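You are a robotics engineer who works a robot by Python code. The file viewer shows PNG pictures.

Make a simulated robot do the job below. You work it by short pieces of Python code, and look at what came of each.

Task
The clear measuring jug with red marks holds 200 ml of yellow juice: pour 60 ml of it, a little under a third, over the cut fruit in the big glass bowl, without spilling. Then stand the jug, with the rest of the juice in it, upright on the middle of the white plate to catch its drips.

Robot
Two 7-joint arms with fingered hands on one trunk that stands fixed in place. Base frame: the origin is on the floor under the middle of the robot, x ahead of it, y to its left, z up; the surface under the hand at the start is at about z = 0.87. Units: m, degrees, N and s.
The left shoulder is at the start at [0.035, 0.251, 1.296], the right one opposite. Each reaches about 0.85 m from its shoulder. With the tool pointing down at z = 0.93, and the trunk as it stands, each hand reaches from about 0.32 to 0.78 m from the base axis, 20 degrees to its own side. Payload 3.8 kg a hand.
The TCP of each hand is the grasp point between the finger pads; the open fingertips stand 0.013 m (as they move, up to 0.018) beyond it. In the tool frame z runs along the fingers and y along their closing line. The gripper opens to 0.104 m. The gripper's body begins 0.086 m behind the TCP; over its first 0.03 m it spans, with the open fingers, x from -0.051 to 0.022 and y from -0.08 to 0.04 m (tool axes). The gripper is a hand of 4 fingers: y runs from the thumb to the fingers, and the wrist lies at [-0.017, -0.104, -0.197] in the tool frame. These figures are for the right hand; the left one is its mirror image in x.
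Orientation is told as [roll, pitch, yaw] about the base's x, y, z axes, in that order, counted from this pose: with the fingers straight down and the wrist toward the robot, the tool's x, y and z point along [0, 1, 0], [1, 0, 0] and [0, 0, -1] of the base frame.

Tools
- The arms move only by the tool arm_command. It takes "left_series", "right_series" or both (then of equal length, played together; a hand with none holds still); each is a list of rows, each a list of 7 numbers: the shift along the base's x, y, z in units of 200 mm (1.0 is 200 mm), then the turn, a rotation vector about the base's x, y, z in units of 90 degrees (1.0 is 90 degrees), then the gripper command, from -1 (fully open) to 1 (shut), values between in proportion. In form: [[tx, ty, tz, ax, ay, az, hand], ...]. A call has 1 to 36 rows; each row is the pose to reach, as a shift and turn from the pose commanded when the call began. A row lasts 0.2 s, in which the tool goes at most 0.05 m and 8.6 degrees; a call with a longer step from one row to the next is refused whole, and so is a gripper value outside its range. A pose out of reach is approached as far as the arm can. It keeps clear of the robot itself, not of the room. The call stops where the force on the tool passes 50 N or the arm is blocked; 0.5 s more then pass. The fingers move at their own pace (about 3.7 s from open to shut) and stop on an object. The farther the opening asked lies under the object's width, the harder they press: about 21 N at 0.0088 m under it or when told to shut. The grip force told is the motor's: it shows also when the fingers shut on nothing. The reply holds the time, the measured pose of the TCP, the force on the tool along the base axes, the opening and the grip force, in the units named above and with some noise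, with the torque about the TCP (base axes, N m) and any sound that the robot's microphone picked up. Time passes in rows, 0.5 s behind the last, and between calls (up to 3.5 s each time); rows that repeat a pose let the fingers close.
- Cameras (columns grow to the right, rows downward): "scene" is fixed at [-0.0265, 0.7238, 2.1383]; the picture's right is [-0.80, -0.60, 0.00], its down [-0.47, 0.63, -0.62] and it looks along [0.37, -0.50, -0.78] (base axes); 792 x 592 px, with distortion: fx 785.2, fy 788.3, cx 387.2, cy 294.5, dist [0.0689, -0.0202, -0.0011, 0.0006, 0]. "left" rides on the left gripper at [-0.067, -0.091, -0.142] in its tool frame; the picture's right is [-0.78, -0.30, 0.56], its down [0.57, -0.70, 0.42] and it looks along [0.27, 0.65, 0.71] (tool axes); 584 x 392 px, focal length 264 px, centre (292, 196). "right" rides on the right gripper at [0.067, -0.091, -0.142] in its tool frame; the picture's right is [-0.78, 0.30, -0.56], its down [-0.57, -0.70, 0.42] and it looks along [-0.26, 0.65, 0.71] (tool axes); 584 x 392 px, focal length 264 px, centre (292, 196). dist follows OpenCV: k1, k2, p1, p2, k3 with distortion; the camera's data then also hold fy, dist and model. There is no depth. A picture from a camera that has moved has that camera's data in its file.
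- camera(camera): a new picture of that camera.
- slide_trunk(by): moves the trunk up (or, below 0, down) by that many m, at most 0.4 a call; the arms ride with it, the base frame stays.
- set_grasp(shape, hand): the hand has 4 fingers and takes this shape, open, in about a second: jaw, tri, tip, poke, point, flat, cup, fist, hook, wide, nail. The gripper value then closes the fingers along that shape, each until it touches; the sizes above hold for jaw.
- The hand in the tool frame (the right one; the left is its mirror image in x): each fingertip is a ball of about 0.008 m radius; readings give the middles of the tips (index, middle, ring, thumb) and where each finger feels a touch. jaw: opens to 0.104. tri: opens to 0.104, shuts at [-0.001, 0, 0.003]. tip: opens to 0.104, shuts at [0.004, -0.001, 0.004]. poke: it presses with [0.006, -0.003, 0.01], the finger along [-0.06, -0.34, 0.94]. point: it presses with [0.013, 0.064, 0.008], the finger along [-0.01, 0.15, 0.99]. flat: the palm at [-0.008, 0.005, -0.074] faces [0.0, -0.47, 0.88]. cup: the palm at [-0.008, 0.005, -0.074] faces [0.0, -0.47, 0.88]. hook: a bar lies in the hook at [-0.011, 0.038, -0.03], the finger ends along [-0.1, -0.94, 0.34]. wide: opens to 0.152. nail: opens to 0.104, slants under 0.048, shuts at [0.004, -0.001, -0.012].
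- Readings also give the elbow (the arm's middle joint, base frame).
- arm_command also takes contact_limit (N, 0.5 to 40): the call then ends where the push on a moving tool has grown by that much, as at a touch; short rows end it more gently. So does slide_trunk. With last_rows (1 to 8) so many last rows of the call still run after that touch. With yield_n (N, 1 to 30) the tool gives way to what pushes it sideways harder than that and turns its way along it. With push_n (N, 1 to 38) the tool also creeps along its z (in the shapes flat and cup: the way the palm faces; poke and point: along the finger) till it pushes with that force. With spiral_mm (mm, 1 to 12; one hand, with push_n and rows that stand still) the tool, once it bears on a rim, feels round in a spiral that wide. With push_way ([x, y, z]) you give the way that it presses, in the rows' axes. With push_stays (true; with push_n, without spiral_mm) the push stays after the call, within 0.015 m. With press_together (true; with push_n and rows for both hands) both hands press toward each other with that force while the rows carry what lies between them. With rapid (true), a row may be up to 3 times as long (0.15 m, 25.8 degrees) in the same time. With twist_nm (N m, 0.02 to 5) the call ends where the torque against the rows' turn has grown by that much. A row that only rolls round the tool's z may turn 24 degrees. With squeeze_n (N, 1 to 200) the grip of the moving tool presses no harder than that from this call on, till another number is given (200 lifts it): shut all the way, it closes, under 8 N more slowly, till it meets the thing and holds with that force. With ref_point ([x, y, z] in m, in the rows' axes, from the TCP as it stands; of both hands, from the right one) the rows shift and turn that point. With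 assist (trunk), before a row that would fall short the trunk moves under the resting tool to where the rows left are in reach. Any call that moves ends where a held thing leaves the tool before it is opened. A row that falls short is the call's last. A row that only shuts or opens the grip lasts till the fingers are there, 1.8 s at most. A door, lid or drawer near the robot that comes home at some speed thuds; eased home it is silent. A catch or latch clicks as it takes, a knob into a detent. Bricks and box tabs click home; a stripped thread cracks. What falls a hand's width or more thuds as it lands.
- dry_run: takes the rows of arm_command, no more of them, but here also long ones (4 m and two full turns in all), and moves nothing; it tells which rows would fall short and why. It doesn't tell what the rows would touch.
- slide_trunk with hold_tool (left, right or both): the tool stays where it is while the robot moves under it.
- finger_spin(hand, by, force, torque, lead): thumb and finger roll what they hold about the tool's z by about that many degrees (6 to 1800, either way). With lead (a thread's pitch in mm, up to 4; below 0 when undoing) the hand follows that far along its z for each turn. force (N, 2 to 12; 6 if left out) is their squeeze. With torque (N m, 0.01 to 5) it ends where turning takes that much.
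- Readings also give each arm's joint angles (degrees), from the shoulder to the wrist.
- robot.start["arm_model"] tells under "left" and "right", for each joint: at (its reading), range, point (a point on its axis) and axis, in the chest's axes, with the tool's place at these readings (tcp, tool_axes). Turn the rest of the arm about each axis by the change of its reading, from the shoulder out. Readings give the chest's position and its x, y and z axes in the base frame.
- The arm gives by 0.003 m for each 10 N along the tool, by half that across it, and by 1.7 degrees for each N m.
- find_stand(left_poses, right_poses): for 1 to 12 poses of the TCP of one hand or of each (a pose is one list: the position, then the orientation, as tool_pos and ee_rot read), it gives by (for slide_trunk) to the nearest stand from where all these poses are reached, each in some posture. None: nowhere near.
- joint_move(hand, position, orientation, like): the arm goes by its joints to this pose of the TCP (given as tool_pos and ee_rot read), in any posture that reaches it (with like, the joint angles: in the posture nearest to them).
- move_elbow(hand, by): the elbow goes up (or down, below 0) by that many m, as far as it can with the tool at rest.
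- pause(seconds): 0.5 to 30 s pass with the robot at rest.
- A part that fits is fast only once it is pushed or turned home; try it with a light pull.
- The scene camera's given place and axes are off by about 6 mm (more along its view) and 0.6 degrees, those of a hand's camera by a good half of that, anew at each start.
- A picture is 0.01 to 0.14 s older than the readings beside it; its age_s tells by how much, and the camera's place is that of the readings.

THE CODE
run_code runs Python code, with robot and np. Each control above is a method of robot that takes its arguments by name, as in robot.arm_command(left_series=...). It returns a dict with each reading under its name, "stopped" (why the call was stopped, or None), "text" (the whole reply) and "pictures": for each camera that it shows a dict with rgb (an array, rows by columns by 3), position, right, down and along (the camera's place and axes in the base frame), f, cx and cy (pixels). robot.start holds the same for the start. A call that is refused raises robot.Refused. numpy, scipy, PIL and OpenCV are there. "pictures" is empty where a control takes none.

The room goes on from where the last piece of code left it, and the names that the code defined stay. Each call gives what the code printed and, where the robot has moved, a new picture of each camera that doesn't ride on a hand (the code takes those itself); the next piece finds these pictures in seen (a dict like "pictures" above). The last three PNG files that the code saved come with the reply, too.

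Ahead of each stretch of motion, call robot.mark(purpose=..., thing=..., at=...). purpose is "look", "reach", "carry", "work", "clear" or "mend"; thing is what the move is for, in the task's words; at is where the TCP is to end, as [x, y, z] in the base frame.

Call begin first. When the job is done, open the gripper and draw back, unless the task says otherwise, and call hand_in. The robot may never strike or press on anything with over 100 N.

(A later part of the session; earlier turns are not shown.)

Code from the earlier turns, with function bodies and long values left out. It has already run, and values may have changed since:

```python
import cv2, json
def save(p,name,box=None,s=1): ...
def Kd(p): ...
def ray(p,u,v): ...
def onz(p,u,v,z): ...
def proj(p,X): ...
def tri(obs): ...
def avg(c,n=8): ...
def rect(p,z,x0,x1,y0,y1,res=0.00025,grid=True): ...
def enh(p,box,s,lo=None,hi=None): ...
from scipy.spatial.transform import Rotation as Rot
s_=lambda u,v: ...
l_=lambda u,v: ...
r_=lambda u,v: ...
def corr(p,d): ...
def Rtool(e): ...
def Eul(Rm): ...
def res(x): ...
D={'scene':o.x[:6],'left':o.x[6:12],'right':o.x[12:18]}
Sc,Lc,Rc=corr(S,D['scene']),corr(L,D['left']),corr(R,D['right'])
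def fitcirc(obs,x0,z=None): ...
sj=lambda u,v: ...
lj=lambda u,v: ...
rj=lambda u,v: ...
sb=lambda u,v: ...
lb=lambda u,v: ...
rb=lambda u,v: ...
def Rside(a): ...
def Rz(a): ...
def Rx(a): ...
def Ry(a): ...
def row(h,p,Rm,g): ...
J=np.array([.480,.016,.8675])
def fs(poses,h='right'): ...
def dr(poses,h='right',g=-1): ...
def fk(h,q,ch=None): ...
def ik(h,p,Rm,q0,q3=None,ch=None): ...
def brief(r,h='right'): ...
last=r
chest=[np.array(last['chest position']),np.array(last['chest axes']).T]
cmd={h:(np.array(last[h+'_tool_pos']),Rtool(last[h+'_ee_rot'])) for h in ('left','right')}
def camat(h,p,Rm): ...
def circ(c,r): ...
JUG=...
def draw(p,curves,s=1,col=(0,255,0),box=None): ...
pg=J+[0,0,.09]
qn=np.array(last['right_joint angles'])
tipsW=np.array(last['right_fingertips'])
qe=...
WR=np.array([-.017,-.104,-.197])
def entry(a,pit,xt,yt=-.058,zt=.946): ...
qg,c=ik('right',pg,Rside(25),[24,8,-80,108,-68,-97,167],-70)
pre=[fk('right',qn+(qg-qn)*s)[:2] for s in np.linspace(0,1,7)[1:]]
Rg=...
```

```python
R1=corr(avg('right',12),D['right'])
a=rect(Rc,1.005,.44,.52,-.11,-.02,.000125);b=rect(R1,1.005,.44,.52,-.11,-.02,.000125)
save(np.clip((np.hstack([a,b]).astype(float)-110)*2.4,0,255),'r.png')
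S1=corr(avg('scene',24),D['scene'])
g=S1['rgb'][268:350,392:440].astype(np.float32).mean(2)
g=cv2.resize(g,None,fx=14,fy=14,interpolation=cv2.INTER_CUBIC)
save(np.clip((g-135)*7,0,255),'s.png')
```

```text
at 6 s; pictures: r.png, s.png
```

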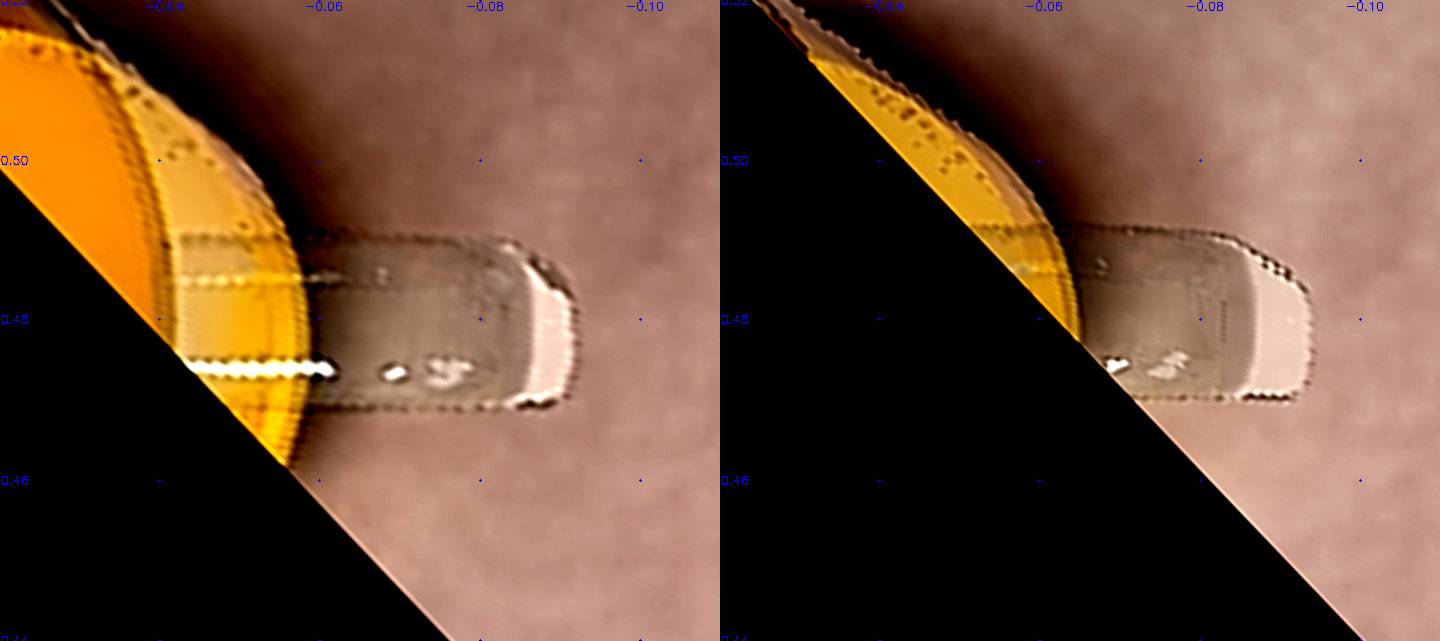

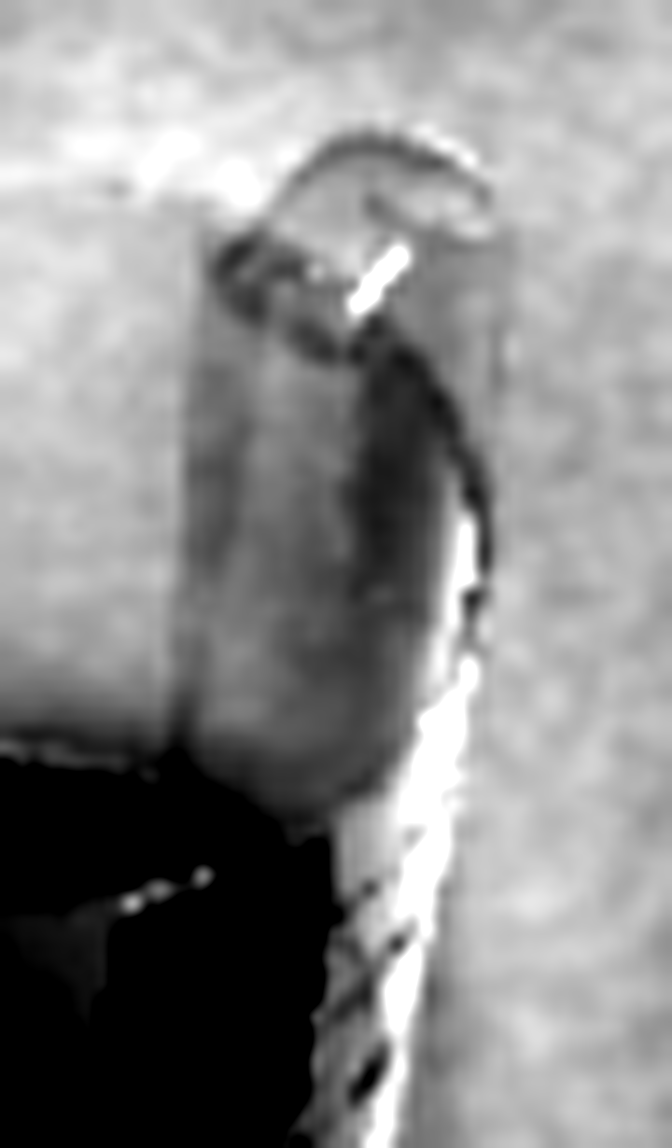

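```python
from scipy.interpolate import PchipInterpolator,CubicSpline
from scipy.spatial.transform import RotationSpline
def spline(h,way,n=None,vmax=.035,wmax=7.,start=None,ease=True):
    way=[start or cmd[h]]+list(way)
    d=[max(np.linalg.norm(b[0]-a[0])/vmax,np.degrees(Rot.from_matrix(b[1]@a[1].T).magnitude())/wmax,1e-3) for a,b in zip(way,way[1:])]
    t=np.r_[0,np.cumsum(d)]
    ps=PchipInterpolator(t,np.array([w[0] for w in way]));rs=RotationSpline(t,Rot.from_matrix(np.array([w[1] for w in way])))
    n=n or int(np.ceil(t[-1]))+(2 if ease else 0)
    w=np.ones(n)
    if ease and n>=5: w[:2]=[.35,.75];w[-2:]=[.75,.35]
    s=np.minimum(np.cumsum(w)/w.sum(),1)*t[-1]
    return [(ps(x),rs(x).as_matrix()) for x in s]
HP=np.array([[.015,.083,-.015],[-.037,.084,-.017],[-.04,.065,-.045],[-.04,.03,-.07],[-.04,0,-.085],[-.04,-.04,-.11],[0,-.084,-.013],[0,-.06,-.05],[0,-.04,-.08]])
def clear(p,Rm):
    X=p+HP@Rm.T
    rr=np.linalg.norm(X[:,:2]-J[:2],axis=1)-.059;dz=X[:,2]-1.011
    d1=np.hypot(np.maximum(rr,0),np.maximum(dz,0))
    d2=np.linalg.norm(np.maximum(np.abs(X-[.48,-.065,.96])-[.011,.024,.05],0),axis=1)
    d3=np.linalg.norm(X-[.48,.083,1.008],axis=1)-.004
    return round(min(d1.min(),d2.min(),d3.min())-.011,3)
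e=entry(9,0,.452);print(e[0])
way=[(np.array([.555,-.15,1.10]),Rtool([18,-25,-32])),(np.array([.53,-.07,1.085]),Rtool([48,-25,-58])),(np.array([.47,.012,1.075]),Rtool([82,-6,-76])),(e[0]+[0,0,.06],e[1]),e]
path=spline('right',way)
print(len(path),dr(path+[entry(17,0,.48),(pg,Rside(25))]))
for i,(p,Rm) in enumerate(path): print(i+1,p,np.round(Eul(Rm)),np.round(p+Rm@WR,3),clear(p,Rm))
ims=[draw(camat('right',*path[i]),[J+c for c in JUG]) for i in (6,9,12,15,18,-1)]
save(np.vstack([np.hstack(ims[:2]),np.hstack(ims[2:4]),np.hstack(ims[4:])]),'r.png')
```

```text
[0.446 0.018 0.957]
22 right hand would fall short: row 12, 13, 14, 15, 16, 17, 18, 19, 20, 21, 22, 23, 24 (row 12: joint 6, 7 at its end (1 is at the shoulder); short by 0.003 m and 1.0 degrees; another posture of the arm reaches the last pose; with assist the robot looks for a place from which the rows are in reach)
1 [ 0.5615 -0.1983  1.1385] [ 1. -2. -2.] [ 0.451 -0.214  1.332] 0.165
2 [ 0.5613 -0.1952  1.1323] [ 2. -5. -5.] [ 0.438 -0.208  1.318] 0.151
3 [ 0.5606 -0.1892  1.1245] [  4. -10. -10.] [ 0.422 -0.196  1.3  ] 0.131
4 [ 0.5597 -0.1814  1.1174] [  6. -14. -15.] [ 0.407 -0.18   1.28 ] 0.112
5 [ 0.5584 -0.1722  1.1109] [  9. -18. -20.] [ 0.393 -0.162  1.26 ] 0.092
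6 [ 0.5569 -0.1619  1.1052] [ 13. -22. -26.] [ 0.38  -0.144  1.241] 0.074
7 [ 0.5551 -0.1509  1.1004] [ 18. -25. -32.] [ 0.37  -0.126  1.223] 0.059
8 [ 0.5523 -0.1372  1.0962] [ 23. -27. -38.] [ 0.359 -0.107  1.205] 0.048
9 [ 0.5475 -0.1193  1.0925] [ 30. -28. -44.] [ 0.348 -0.085  1.188] 0.043
10 [ 0.5413 -0.0994  1.0892] [ 37. -27. -50.] [ 0.337 -0.062  1.172] 0.038
11 [ 0.5343 -0.0802  1.0865] [ 44. -26. -55.] [ 0.326 -0.042  1.157] 0.036
12 [ 0.527  -0.0635  1.0842] [ 51. -24. -60.] [ 0.315 -0.024  1.144] 0.035
13 [ 0.5184 -0.0465  1.0827] [ 57. -21. -63.] [ 0.304 -0.007  1.132] 0.037
14 [ 0.5086 -0.0292  1.0816] [ 63. -18. -67.] [0.292 0.01  1.12 ] 0.039
15 [ 0.4977 -0.0132  1.0806] [ 69. -15. -69.] [0.28  0.027 1.108] 0.042
16 [0.4863 0.0002 1.079 ] [ 74. -11. -72.] [0.268 0.044 1.095] 0.044
17 [0.4747 0.0097 1.0764] [ 80.  -8. -75.] [0.257 0.06  1.081] 0.033
18 [0.4611 0.0147 1.0644] [ 85.  -4. -78.] [0.246 0.075 1.057] 0.015
19 [0.4472 0.0178 1.0274] [ 89.  -1. -81.] [0.236 0.088 1.012] 0.014
20 [0.446  0.018  0.9942] [ 90.   0. -81.] [0.236 0.091 0.976] 0.014
21 [0.446 0.018 0.969] [ 90.   0. -81.] [0.235 0.09  0.952] 0.014
22 [0.446 0.018 0.957] [ 90.   0. -81.] [0.235 0.09  0.94 ] 0.014
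at 6 s; pictures: scene, r.png
```

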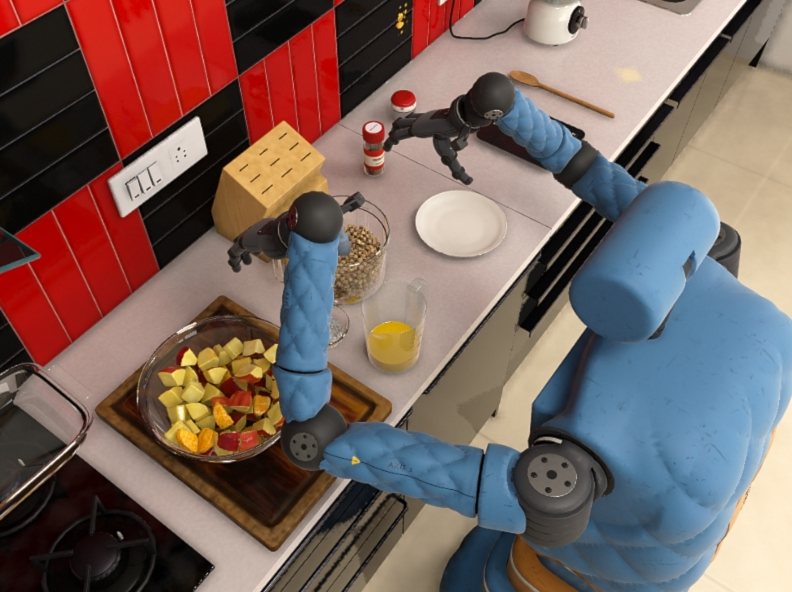

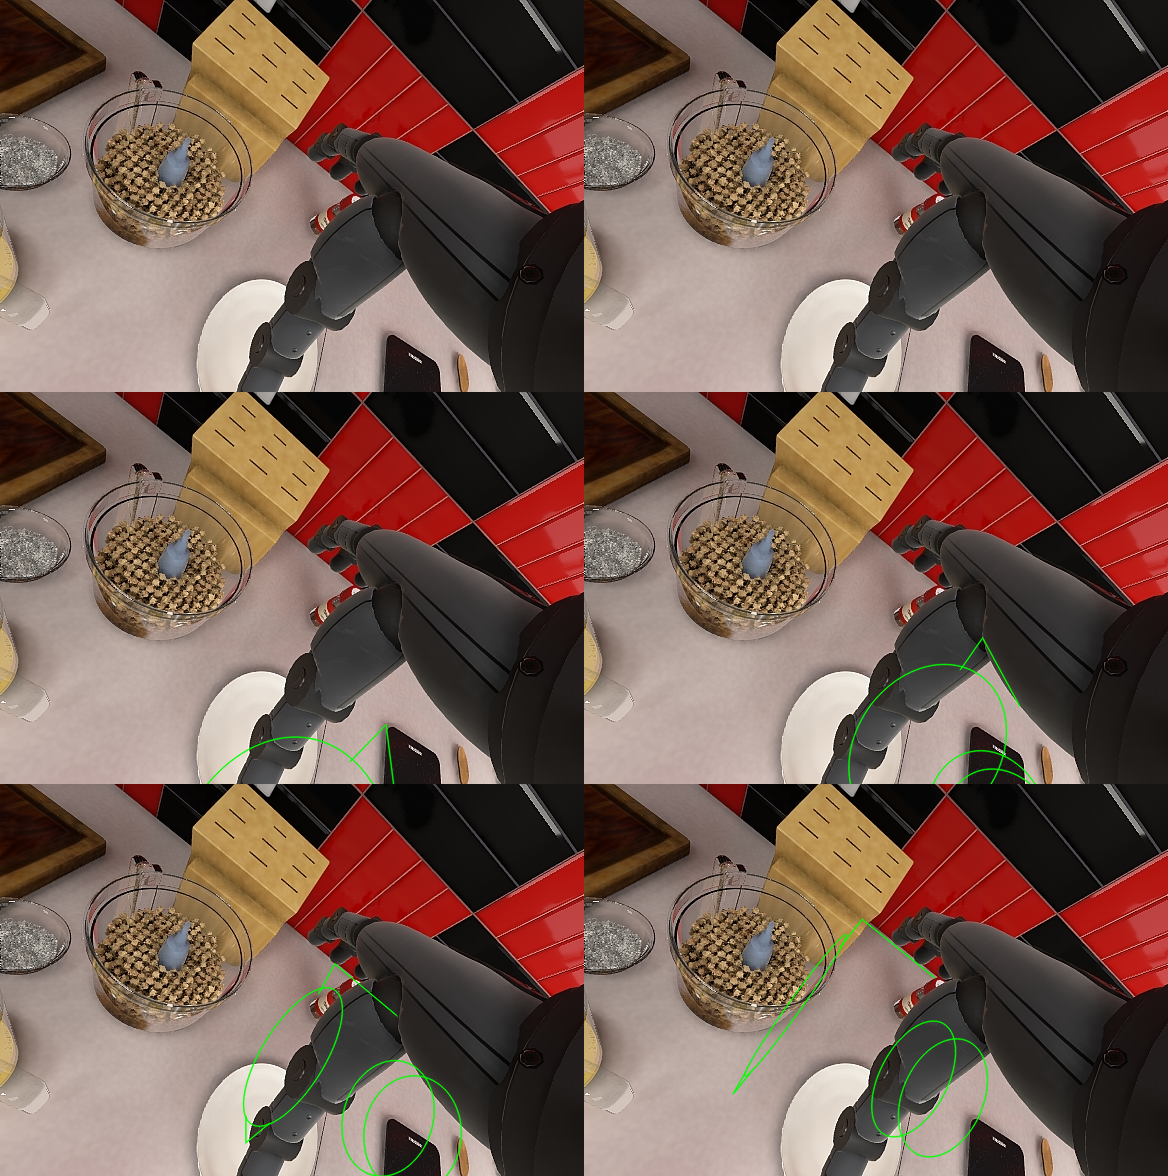

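```python
for i in (3,6,9,12,15,17,19,21):
    q=qn+(qg-qn)*(i+1)/22
    for q3 in (-30,-45,-55,-65,-75,-85):
        qq,c=ik('right',*path[i],q,q3)
        if c<1: print(i+1,np.round(qq),np.round(fk('right',qq)[2][3],3))
```

```text
4 [  66.   20.  -30.  119.   18. -118.   49.] [ 0.339 -0.349  1.043]
4 [  76.   32.  -45.  119.   33. -111.   66.] [ 0.334 -0.407  1.099]
4 [  84.   38.  -55.  119.   40. -106.   73.] [ 0.327 -0.429  1.135]
4 [  92.   41.  -65.  119.   46. -100.   79.] [ 0.32  -0.444  1.169]
4 [100.  44. -75. 119.  50. -95.  84.] [ 0.312 -0.453  1.201]
4 [109.  45. -85. 119.  53. -90.  88.] [ 0.304 -0.457  1.232]
7 [  52.    6.  -30.  126.  -18. -114.   49.] [ 0.308 -0.27   0.968]
7 [  64.   22.  -45.  126.    2. -117.   72.] [ 0.331 -0.351  1.029]
7 [  73.   28.  -55.  126.   12. -115.   85.] [ 0.338 -0.383  1.074]
7 [  82.   33.  -65.  126.   20. -113.   95.] [ 0.34  -0.404  1.117]
7 [  91.   36.  -75.  126.   27. -109.  103.] [ 0.338 -0.416  1.158]
7 [ 100.   37.  -85.  126.   33. -105.  111.] [ 0.335 -0.422  1.197]
10 [ 31. -18. -30. 126. -51. -91.  52.] [ 0.211 -0.14   0.912]
10 [  48.    5.  -45.  126.  -34. -111.   74.] [ 0.291 -0.256  0.949]
10 [  59.   14.  -55.  126.  -21. -118.   89.] [ 0.324 -0.303  0.995]
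10 [  69.   19.  -65.  126.   -9. -122.  103.] [ 0.345 -0.333  1.045]
10 [  80.   23.  -75.  126.    3. -122.  116.] [ 0.358 -0.351  1.096]
10 [  90.   25.  -85.  126.   14. -121.  128.] [ 0.364 -0.359  1.146]
13 [ 29. -13. -45. 123. -61. -92.  85.] [ 0.198 -0.16   0.897]
13 [  43.   -1.  -55.  123.  -49. -109.   96.] [ 0.266 -0.222  0.928]
13 [  56.    7.  -65.  123.  -36. -120.  109.] [ 0.314 -0.262  0.975]
13 [  68.   11.  -75.  123.  -22. -126.  123.] [ 0.348 -0.285  1.03 ]
13 [  80.   13.  -85.  123.   -7. -130.  139.] [ 0.369 -0.296  1.088]
16 [ -1. -34. -45. 118. -89. -60. 107.] [ 0.048 -0.055  0.918]
16 [ 23. -15. -55. 118. -73. -90. 112.] [ 0.165 -0.145  0.888]
16 [  40.   -5.  -65.  118.  -61. -109.  120.] [ 0.246 -0.194  0.916]
16 [  54.    0.  -75.  118.  -48. -123.  130.] [ 0.305 -0.223  0.966]
16 [  68.    3.  -85.  118.  -31. -132.  145.] [ 0.347 -0.236  1.026]
18 [ -26.  -46.  -46.  113. -124.  -40.  146.] [-0.034 -0.003  0.989]
18 [  9. -21. -55. 113. -91. -79. 132.] [ 0.089 -0.112  0.885]
18 [  26.  -11.  -65.  113.  -78. -100.  134.] [ 0.18  -0.162  0.888]
18 [  42.   -6.  -75.  113.  -66. -117.  140.] [ 0.252 -0.191  0.922]
18 [  57.   -3.  -85.  113.  -51. -130.  149.] [ 0.309 -0.205  0.973]
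20 [ -13.  -30.  -45.  103. -116.  -60.  162.] [-0.007 -0.072  0.915]
20 [  3. -18. -55. 103. -99. -79. 155.] [ 0.06  -0.128  0.876]
20 [ 16. -10. -65. 103. -87. -95. 154.] [ 0.128 -0.166  0.871]
20 [  29.   -6.  -75.  103.  -76. -110.  156.] [ 0.191 -0.19   0.886]
20 [  41.   -4.  -85.  103.  -64. -122.  161.] [ 0.247 -0.201  0.916]
22 [ -33.  -50.  -30.   98. -159.  -41.  195.] [-0.043  0.005  1.007]
22 [  -9.  -25.  -45.   98. -113.  -65.  165.] [ 0.004 -0.095  0.898]
22 [  3. -15. -55.  98. -99. -80. 161.] [ 0.06  -0.142  0.871]
22 [ 15.  -9. -65.  98. -87. -94. 160.] [ 0.119 -0.175  0.867]
22 [  26.   -5.  -75.   98.  -77. -107.  162.] [ 0.176 -0.196  0.878]
22 [  37.   -3.  -85.   98.  -65. -119.  166.] [ 0.228 -0.206  0.902]
at 6 s; pictures: none, as the robot has not moved
```

```python
def W(w,Rm): return np.array(w)-Rm@WR,Rm
e=entry(8,0,.452)
opts={}
for nm,way in {
 'a':[W([.42,-.17,1.18],Rtool([25,-25,-40])),W([.33,-.08,1.06],Rtool([70,-10,-62])),W([.265,.04,1.03],Rtool([96,-2,-76])),W([.243,.092,.99],Rside(8)),e],
 'b':[W([.44,-.19,1.15],Rtool([25,-45,-30])),W([.34,-.09,1.05],Rtool([75,-25,-62])),W([.265,.04,1.03],Rtool([96,-2,-76])),W([.243,.092,.99],Rside(8)),e],
 'c':[W([.42,-.17,1.18],Rtool([45,-10,-35])),W([.33,-.08,1.06],Rtool([85,0,-55])),W([.265,.04,1.03],Rtool([96,0,-74])),W([.243,.092,.99],Rside(8)),e],
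 'd':[W([.43,-.13,1.21],Rtool([25,-20,-50])),W([.35,-.03,1.10],Rtool([65,-20,-70])),W([.275,.06,1.04],Rtool([92,-4,-78])),W([.243,.092,.99],Rside(8)),e],
 'e':[W([.40,-.17,1.20],Rtool([35,-30,-35])),W([.32,-.07,1.08],Rtool([78,-18,-58])),W([.265,.04,1.03],Rtool([96,-2,-74])),W([.243,.092,.99],Rside(8)),e],
}.items():
    path=spline('right',way);opts[nm]=way
    print(nm,len(path),dr(path+[entry(17,0,.48),(pg,Rside(25))])[:220])
    print([float(clear(*x)) for x in path])
```

```text
a 24 every row is in reach
[0.164, 0.151, 0.133, 0.117, 0.104, 0.094, 0.086, 0.081, 0.074, 0.061, 0.044, 0.031, 0.02, -0.003, -0.005, 0.002, 0.012, 0.014, 0.01, 0.005, 0.004, 0.011, 0.014, 0.014]
b 25 every row is in reach
[0.167, 0.158, 0.148, 0.14, 0.136, 0.133, 0.132, 0.131, 0.13, 0.121, 0.104, 0.082, 0.059, 0.038, 0.012, 0.011, 0.019, 0.02, 0.017, 0.01, 0.004, 0.004, 0.011, 0.014, 0.014]
c 23 every row is in reach
[0.163, 0.147, 0.126, 0.107, 0.09, 0.076, 0.067, 0.062, 0.061, 0.054, 0.047, 0.043, 0.041, 0.034, 0.018, 0.002, -0.001, 0.001, 0.003, 0.002, 0.011, 0.014, 0.014]
d 24 every row is in reach
[0.165, 0.153, 0.137, 0.122, 0.109, 0.098, 0.089, 0.083, 0.078, 0.073, 0.065, 0.057, 0.038, 0.027, 0.027, 0.029, 0.026, 0.019, 0.015, 0.007, 0.003, 0.011, 0.014, 0.014]
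e 23 every row is in reach
[0.167, 0.159, 0.147, 0.134, 0.122, 0.11, 0.099, 0.09, 0.083, 0.074, 0.065, 0.052, 0.046, 0.044, 0.041, 0.032, 0.022, 0.013, 0.004, 0.002, 0.011, 0.014, 0.014]
at 6 s; pictures: scene
```

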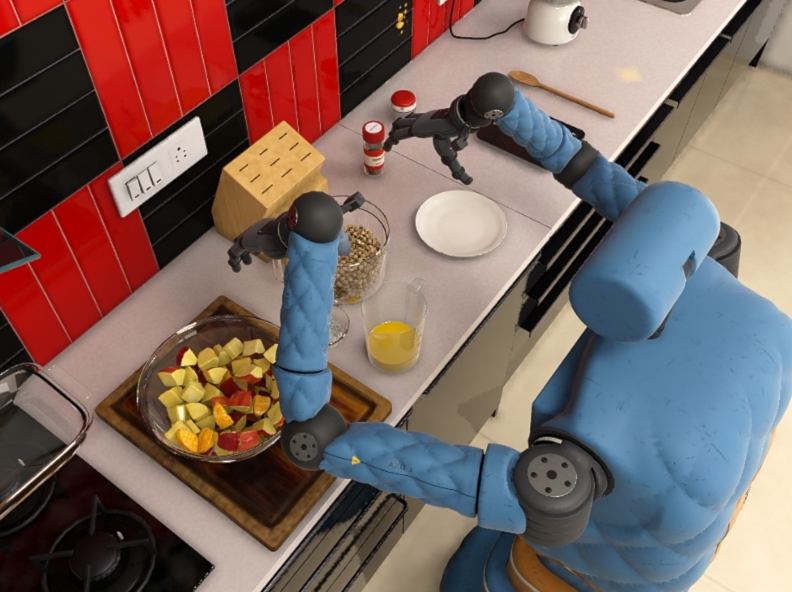

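```python
print([onz(Sc,40,256,z) for z in (1.3,1.4,1.5,1.6)])
wayR=[W([.41,-.17,1.205],Rtool([35,-30,-35])),W([.325,-.07,1.09],Rtool([78,-18,-58])),W([.262,.045,1.042],Rtool([96,-2,-75])),(e[0]+[0.002,0,.07],e[1])]
path=spline('right',wayR)
print(len(path),dr(path+[e,entry(17,0,.48),(pg,Rside(25))])[:220]);print([float(clear(*x)) for x in path])
print(min(np.hypot(np.maximum(np.linalg.norm((p+HP@Rm.T)[:,:2]-[.681,-.082],axis=1)-.1,0),np.maximum((p+HP@Rm.T)[:,2]-1.0,0)).min() for p,Rm in path))
Q=Rz(20)@Rx(-75);lip=np.array([.605,.295,1.05]);Jp=lip-Q@[0,.07,.143]
cur=[Jp+c@Q.T for c in JUG]+[circ([.612,.318,1.01],.142)]+[J+c for c in JUG]
cl=[(np.array([.56,.48,1.17]),Rtool([0,-15,-45])),(np.array([.53,.46,1.13]),Rtool([0,-30,-45])),(np.array([.58,.46,1.13]),Rtool([0,-30,-65])),(np.array([.50,.44,1.12]),Rtool([0,-35,-35]))]
ims=[draw(camat('left',*c),cur) for c in cl]
for c in cl: print(dr([c],'left')[:200],camat('left',*c)['position'])
save(np.vstack([np.hstack(ims[:2]),np.hstack(ims[2:])]),'l.png')
```

```text
[array([0.7979, 0.4229, 1.3   ]), array([0.6995, 0.4586, 1.4   ]), array([0.6011, 0.4943, 1.5   ]), array([0.5027, 0.53  , 1.6   ])]
21 every row is in reach
[0.167, 0.159, 0.148, 0.136, 0.125, 0.114, 0.105, 0.098, 0.091, 0.083, 0.073, 0.059, 0.055, 0.054, 0.047, 0.038, 0.033, 0.023, 0.009, 0.007, 0.014]
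0.08652870016587343
every row is in reach [0.4257 0.5206 1.2847]
every row is in reach [0.3777 0.5186 1.2088]
every row is in reach [0.4569 0.5671 1.2088]
every row is in reach [0.3347 0.4749 1.1855]
at 6 s; pictures: scene, l.png
```

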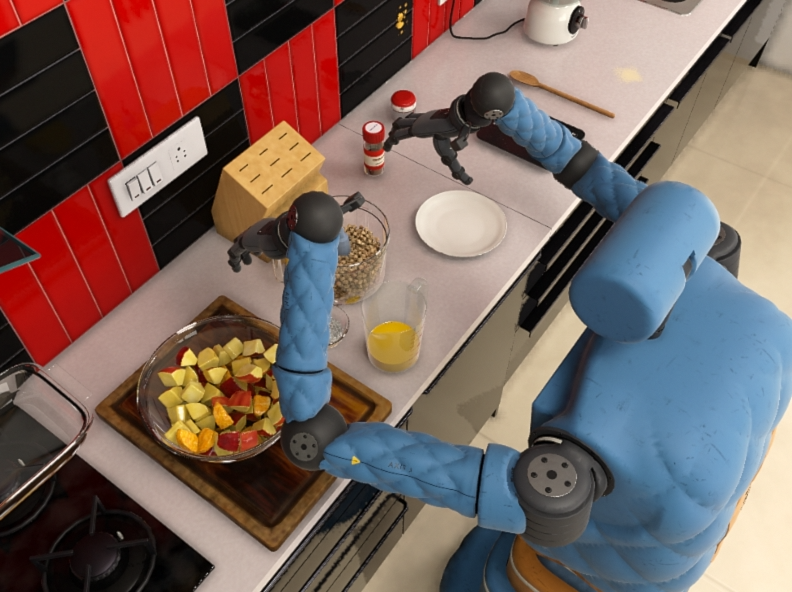

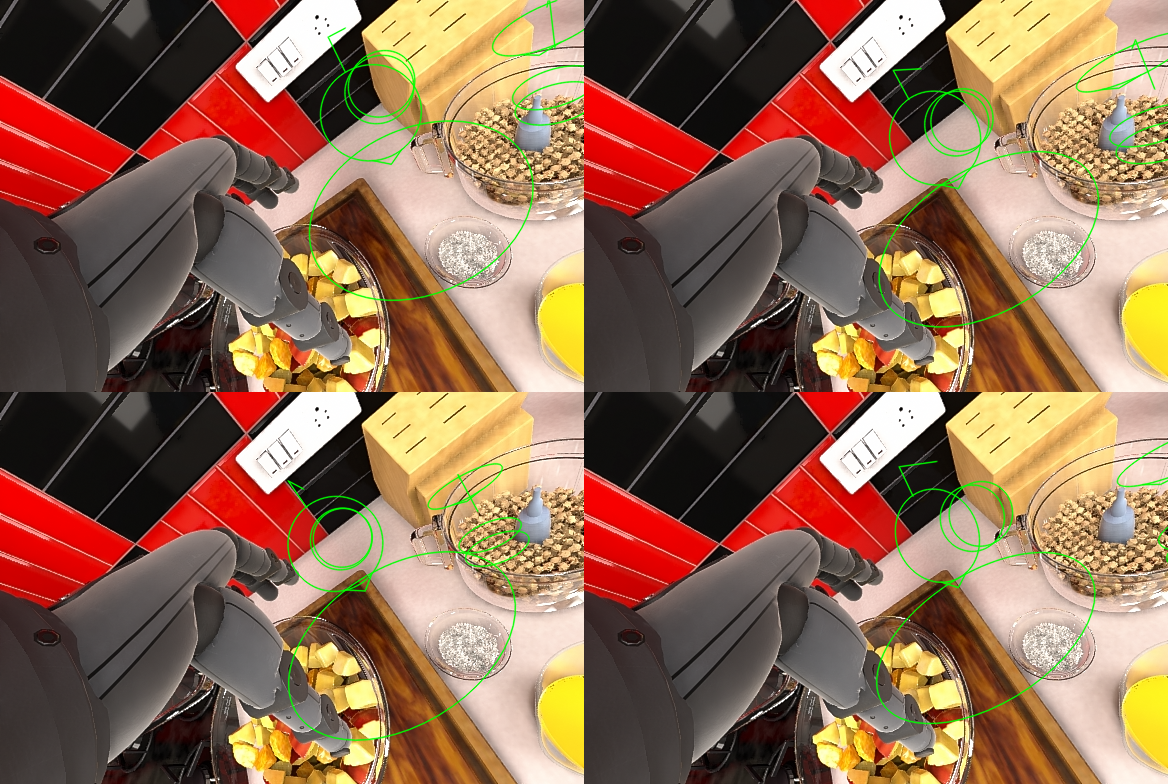

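```python
grip={'left':-1.,'right':-1.}
def go(right=None,left=None,g=None,dry=False,**kw):
    global last,chest
    a={}
    for h,pth in (('right',right),('left',left)):
        if pth is None: continue
        gs=[grip[h]]*len(pth) if (g is None or h=='left') else (list(g) if np.ndim(g) else [g]*len(pth))
        a[h+'_series']=[row(h,p,Rm,gg) for (p,Rm),gg in zip(pth,gs)]
    if dry: return robot.dry_run(**a)['text'].split('\n')[0]
    r=robot.arm_command(**a,**kw);last=r
    chest=[np.array(r['chest position']),np.array(r['chest axes']).T]
    for h,pth in (('right',right),('left',left)):
        if pth is None: continue
        grip[h]=a[h+'_series'][-1][6]
        m=(np.array(r[h+'_tool_pos']),Rtool(r[h+'_ee_rot']))
        err=np.linalg.norm(m[0]-pth[-1][0]),np.degrees(Rot.from_matrix(m[1]@pth[-1][1].T).magnitude())
        if r['stopped'] or err[0]>.005 or err[1]>2: print('!! off',h,r['stopped'],err);cmd[h]=m
        else: cmd[h]=pth[-1]
    return r
wayR=[W([.41,-.17,1.205],Rtool([35,-30,-35])),W([.325,-.07,1.09],Rtool([78,-18,-58])),W([.246,.078,1.033],Rtool([93,0,-80]))]
pr=spline('right',wayR);pl=spline('left',[(np.array([.55,.48,1.13]),Rtool([0,-30,-50]))],n=len(pr))
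print([float(clear(*x)) for x in pr])
t1=go(pr,pl,dry=True);t2=dr(pr+[(e[0]+[0,0,.05],e[1]),e,entry(17,0,.48),(pg,Rside(25))]);print(t1,t2)
if t1.startswith('every') and t2.startswith('every') and min(clear(*x) for x in pr)>.008:
    robot.mark(purpose='reach',thing='measuring jug',at=[float(v) for v in pr[-1][0]])
    r=go(pr,pl);print(r['text'])
    R2=corr(avg('right',6),D['right']);L2=corr(avg('left',6),D['left'])
    save(R2,'r.png',s=2);save(draw(L2,[J+c for c in JUG]+[circ([.612,.318,1.01],.142)],2),'l.png')
```

```text
[0.168, 0.16, 0.148, 0.137, 0.126, 0.116, 0.107, 0.099, 0.093, 0.085, 0.078, 0.064, 0.057, 0.055, 0.053, 0.043, 0.033, 0.018, 0.008, 0.007]
every row is in reach every row is in reach
at 6 s; pictures: scene
```

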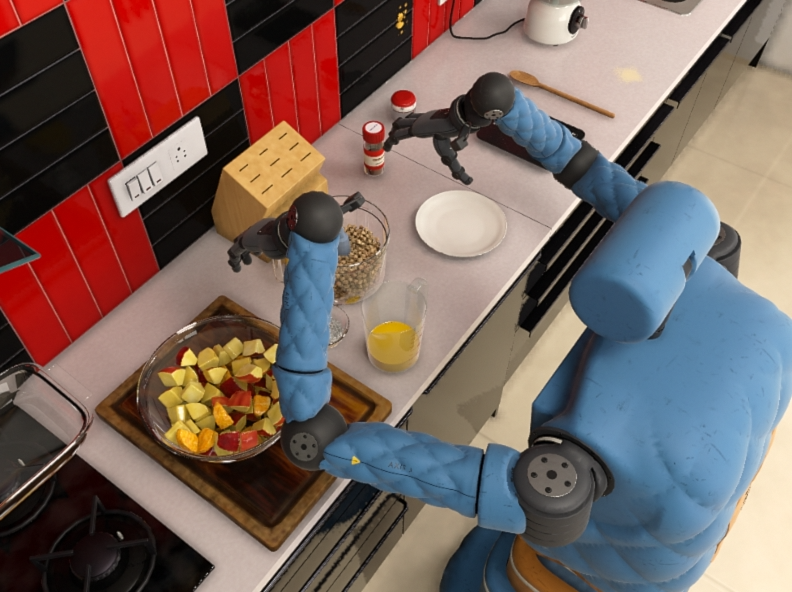

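```python
wayR=[W([.41,-.17,1.205],Rtool([35,-30,-35])),W([.325,-.07,1.09],Rtool([78,-18,-58])),W([.246,.082,1.038],Rtool([94,0,-81]))]
pr=spline('right',wayR);pl=spline('left',[(np.array([.55,.48,1.13]),Rtool([0,-30,-50]))],n=len(pr))
print([float(clear(*x)) for x in pr])
t1=go(pr,pl,dry=True);t2=dr(pr+[(e[0]+[0,0,.05],e[1]),e,entry(17,0,.48),(pg,Rside(25))]);print(t1,t2)
if t1.startswith('every') and t2.startswith('every') and min(clear(*x) for x in pr)>.008:
    robot.mark(purpose='reach',thing='measuring jug',at=[float(v) for v in pr[-1][0]])
    r=go(pr,pl);print(r['text'])
    R2=corr(avg('right',6),D['right']);L2=corr(avg('left',6),D['left'])
    save(R2,'r.png',s=2);save(draw(L2,[J+c for c in JUG]+[circ([.612,.318,1.01],.142)],2),'l.png')
```

```text
[0.167, 0.16, 0.148, 0.137, 0.125, 0.115, 0.106, 0.099, 0.093, 0.085, 0.077, 0.063, 0.057, 0.054, 0.052, 0.044, 0.036, 0.024, 0.015, 0.014]
every row is in reach every row is in reach
time: 10.4
left_tool_pos: [0.5503, 0.48, 1.1288]
left_ee_rot: [-0.2, -30.0, -49.6]
left_contact_force: [-0.2, -0.5, -0.2]
left_ft_torque: [-0.01, 0.02, -0.03]
left_width: 0.1037
left_finger_force: 0.0
left_shape: jaw
left_fingertips: [[-0.0115, 0.059, 0.0028], [0.0116, 0.0607, 0.0042], [0.0352, 0.0596, -0.0005], [0.0001, -0.0603, 0.0009]]
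left_joint angles: [57.3, 61.4, -6.1, 69.8, 108.7, -86.2, -49.9]
left_elbow: [0.2027, 0.5317, 1.0987]
right_tool_pos: [0.4565, 0.0106, 1.0685]
right_ee_rot: [93.9, -0.1, -81.1]
right_contact_force: [0.2, -0.2, -0.8]
right_ft_torque: [0.02, 0.0, 0.04]
right_width: 0.1518
right_finger_force: 0.0
right_shape: wide
right_fingertips: [[0.015, 0.0831, -0.0147], [-0.0112, 0.0824, -0.0131], [-0.0366, 0.0843, -0.017], [-0.0005, -0.0836, -0.0131]]
right_joint angles: [39.6, -5.9, -75.4, 110.7, -73.7, -114.8, 147.1]
right_elbow: [0.2428, -0.1903, 0.912]
left joints allow a turn about the tool's z of: [40.0, -210.0]
right joints allow a turn about the tool's z of: [20.0, -340.0]
trunk travel left (down, up): [-0.326, 0.43]
chest position: [0.0446, 0.0029, 1.1753]
chest axes: [[0.9937, -0.0002, -0.1121], [0.0, 1.0, -0.0019], [0.1121, 0.0019, 0.9937]]
at 10 s; pictures: scene, r.png, l.png
```

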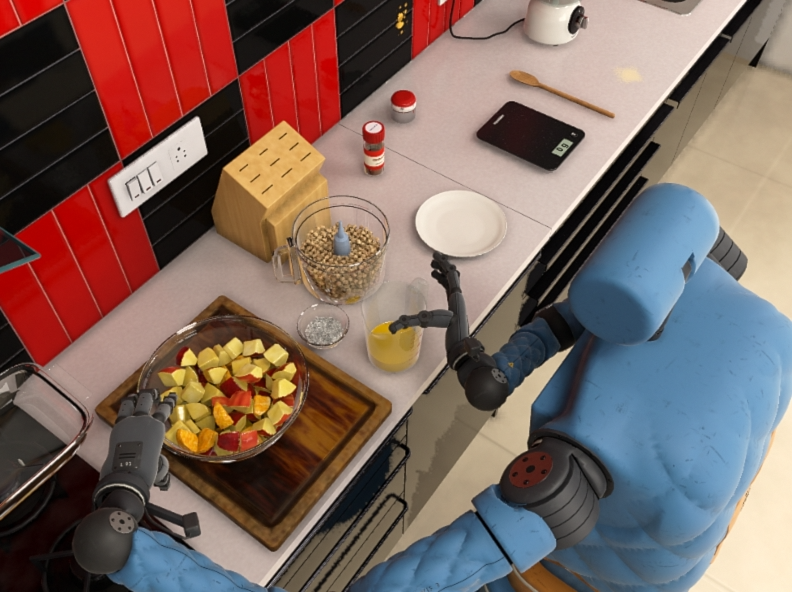

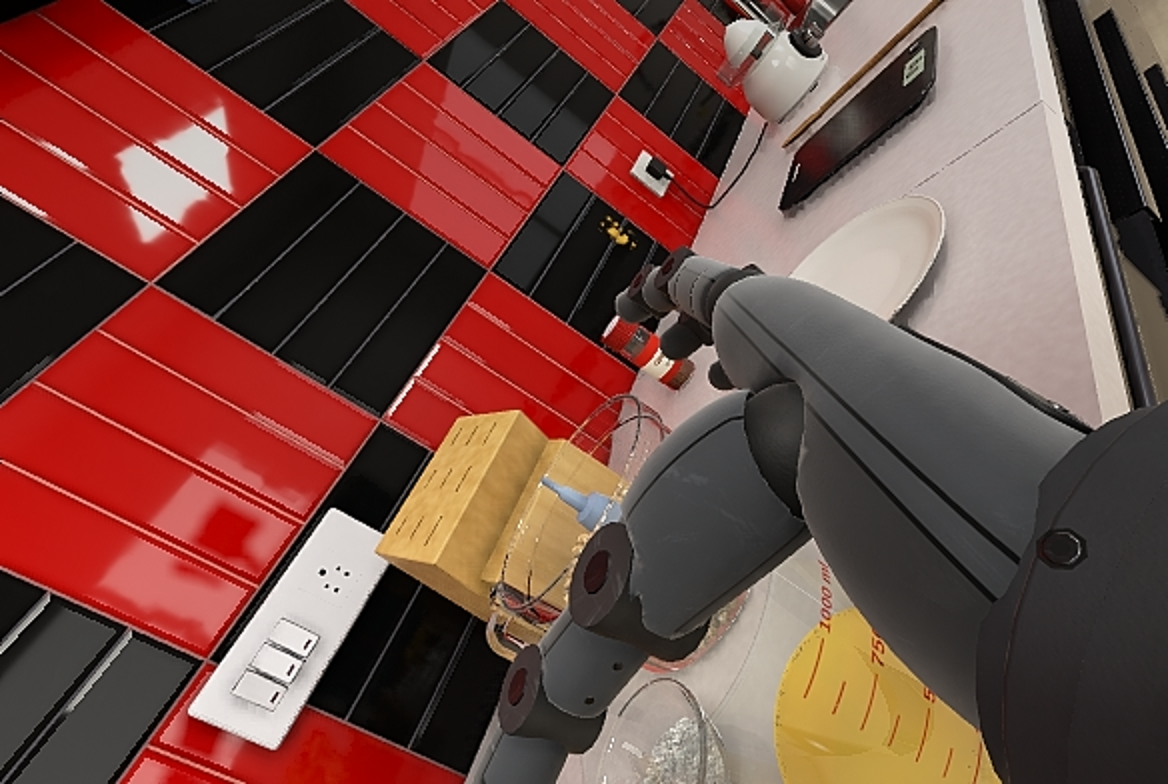

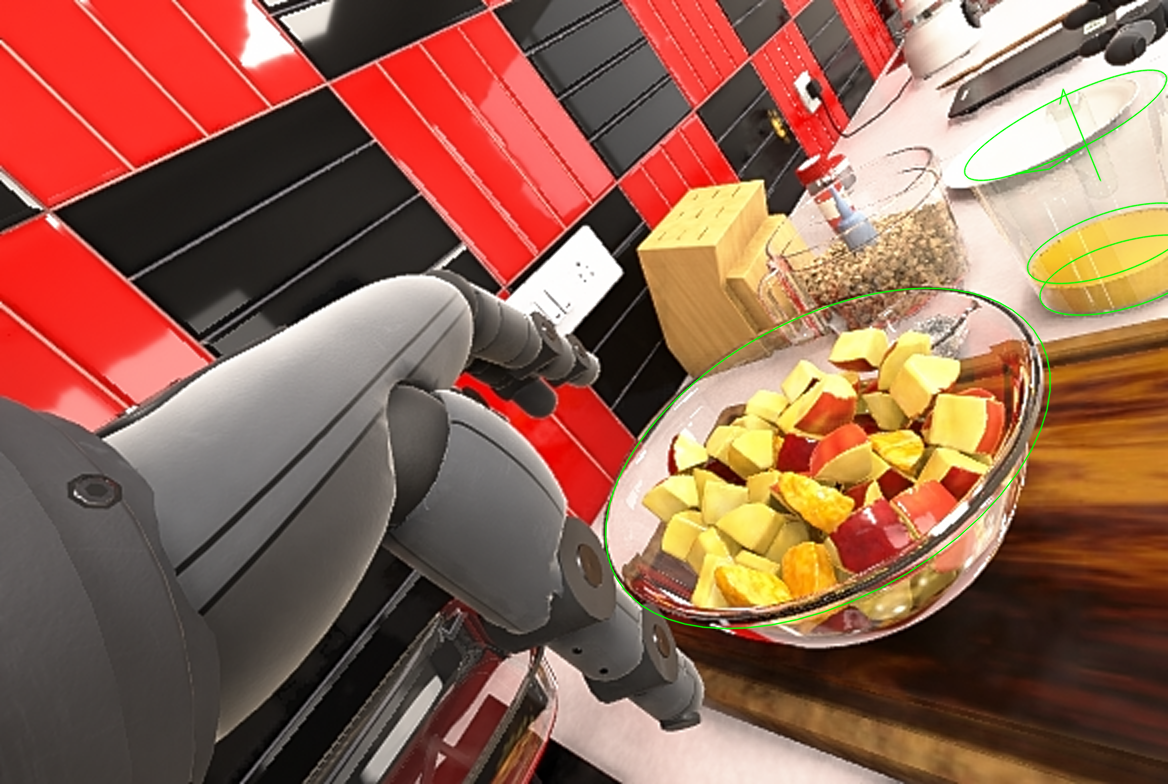

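```python
L2=corr(avg('left',16),D['left'])
save(enh(L2,(474,20,584,165),8,(190,180,170),(255,255,255)),'l.png')
save(draw(R2,[J+c for c in JUG],5,box=(290,240,520,392)),'r.png')
```

```text
at 10 s; pictures: l.png, r.png
```

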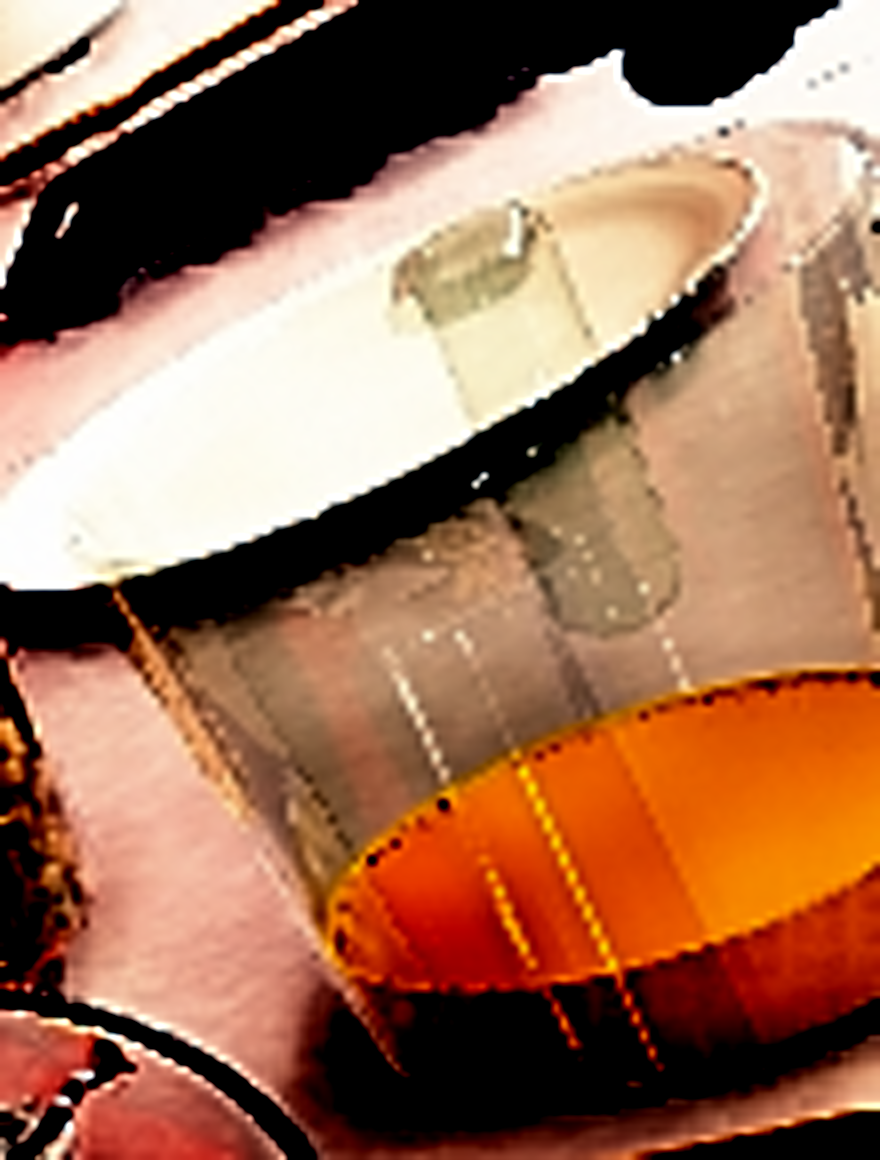

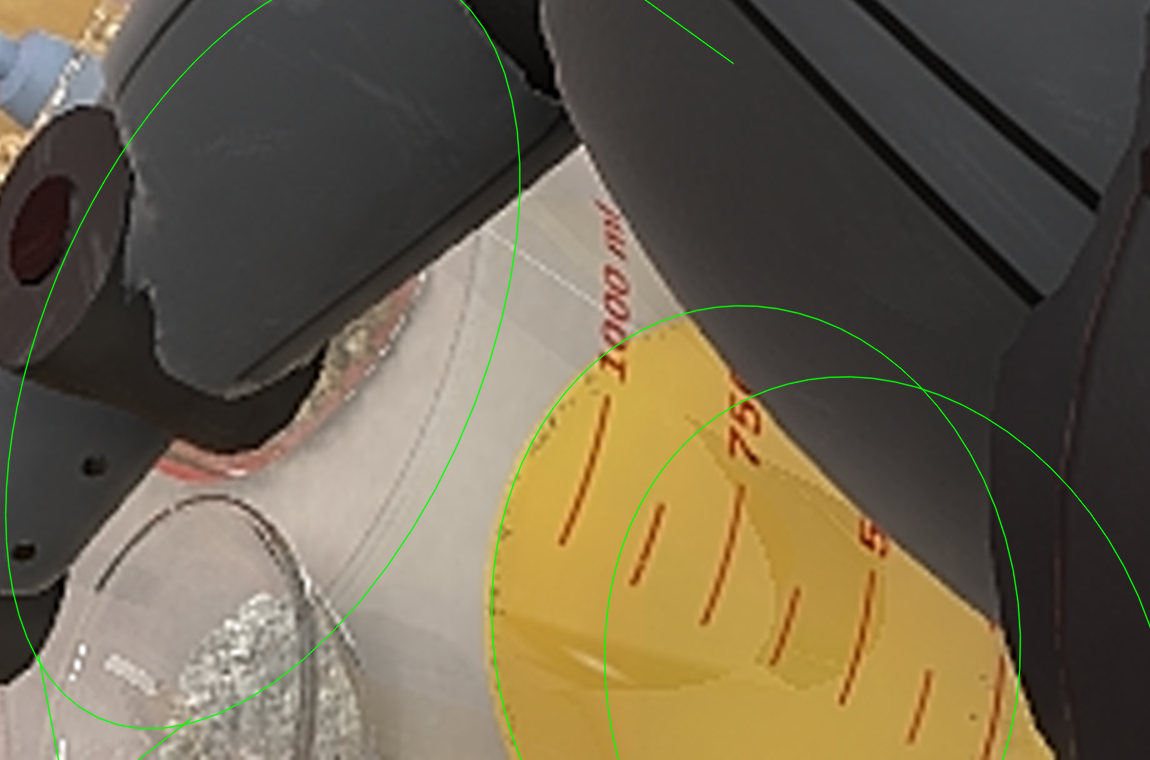

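```python
pg=np.array([.480,.016,.947])
e=entry(8,0,.452,zt=.936)
pr=spline('right',[(e[0]+[0,0,.075],e[1]),e],vmax=.025)
print([float(clear(*x)) for x in pr])
t2=dr(pr+[entry(17,0,.48,zt=.936),(pg,Rside(25))]);print(t2)
if t2.startswith('every') and min(clear(*x) for x in pr)>.006:
    robot.mark(purpose='reach',thing='measuring jug',at=[float(v) for v in pr[-1][0]])
    r=go(pr);brief(r)
    R3=corr(avg('right',10),D['right']);L3=corr(avg('left',6),D['left'])
    save(draw(R3,[],4,box=(120,110,440,392)),'r0.png');save(draw(R3,[J+c for c in JUG],4,box=(120,110,440,392)),'r.png');save(draw(L3,[],6,box=(454,10,584,180)),'l.png')
```

```text
[0.011, 0.012, 0.016, 0.014, 0.014, 0.014, 0.014]
every row is in reach
t 12.8 stop None {'tool_pos': [0.4478, 0.0188, 0.9495], 'ee_rot': [89.7, 0.1, -81.8], 'contact_force': [0.4, -0.2, -0.5], 'ft_torque': [-0.01, -0.04, 0.01], 'width': 0.1518, 'finger_force': 0.1, 'shape': 'wide', 'fingertips': [[0.015, 0.0831, -0.0147], [-0.0112, 0.0824, -0.0131], [-0.0366, 0.0843, -0.017], [-0.0005, -0.0836, -0.0131]], 'joint angles': [29.7, -3.9, -78.4, 97.8, -73.1, -111.9, 163.7], 'elbow': [0.1958, -0.2013, 0.8848]} {"right joints allow a turn about the tool's z of": [10.0, -330.0], 'trunk travel left (down, up)': [-0.326, 0.43], 'chest position': [0.0442, 0.003, 1.1756], 'chest axes': [[0.9937, -0.0002, -0.1116], [0.0, 1.0, -0.0019], [0.1116, 0.0019, 0.9937]]}
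at 13 s; pictures: scene, r0.png, r.png, l.png
```

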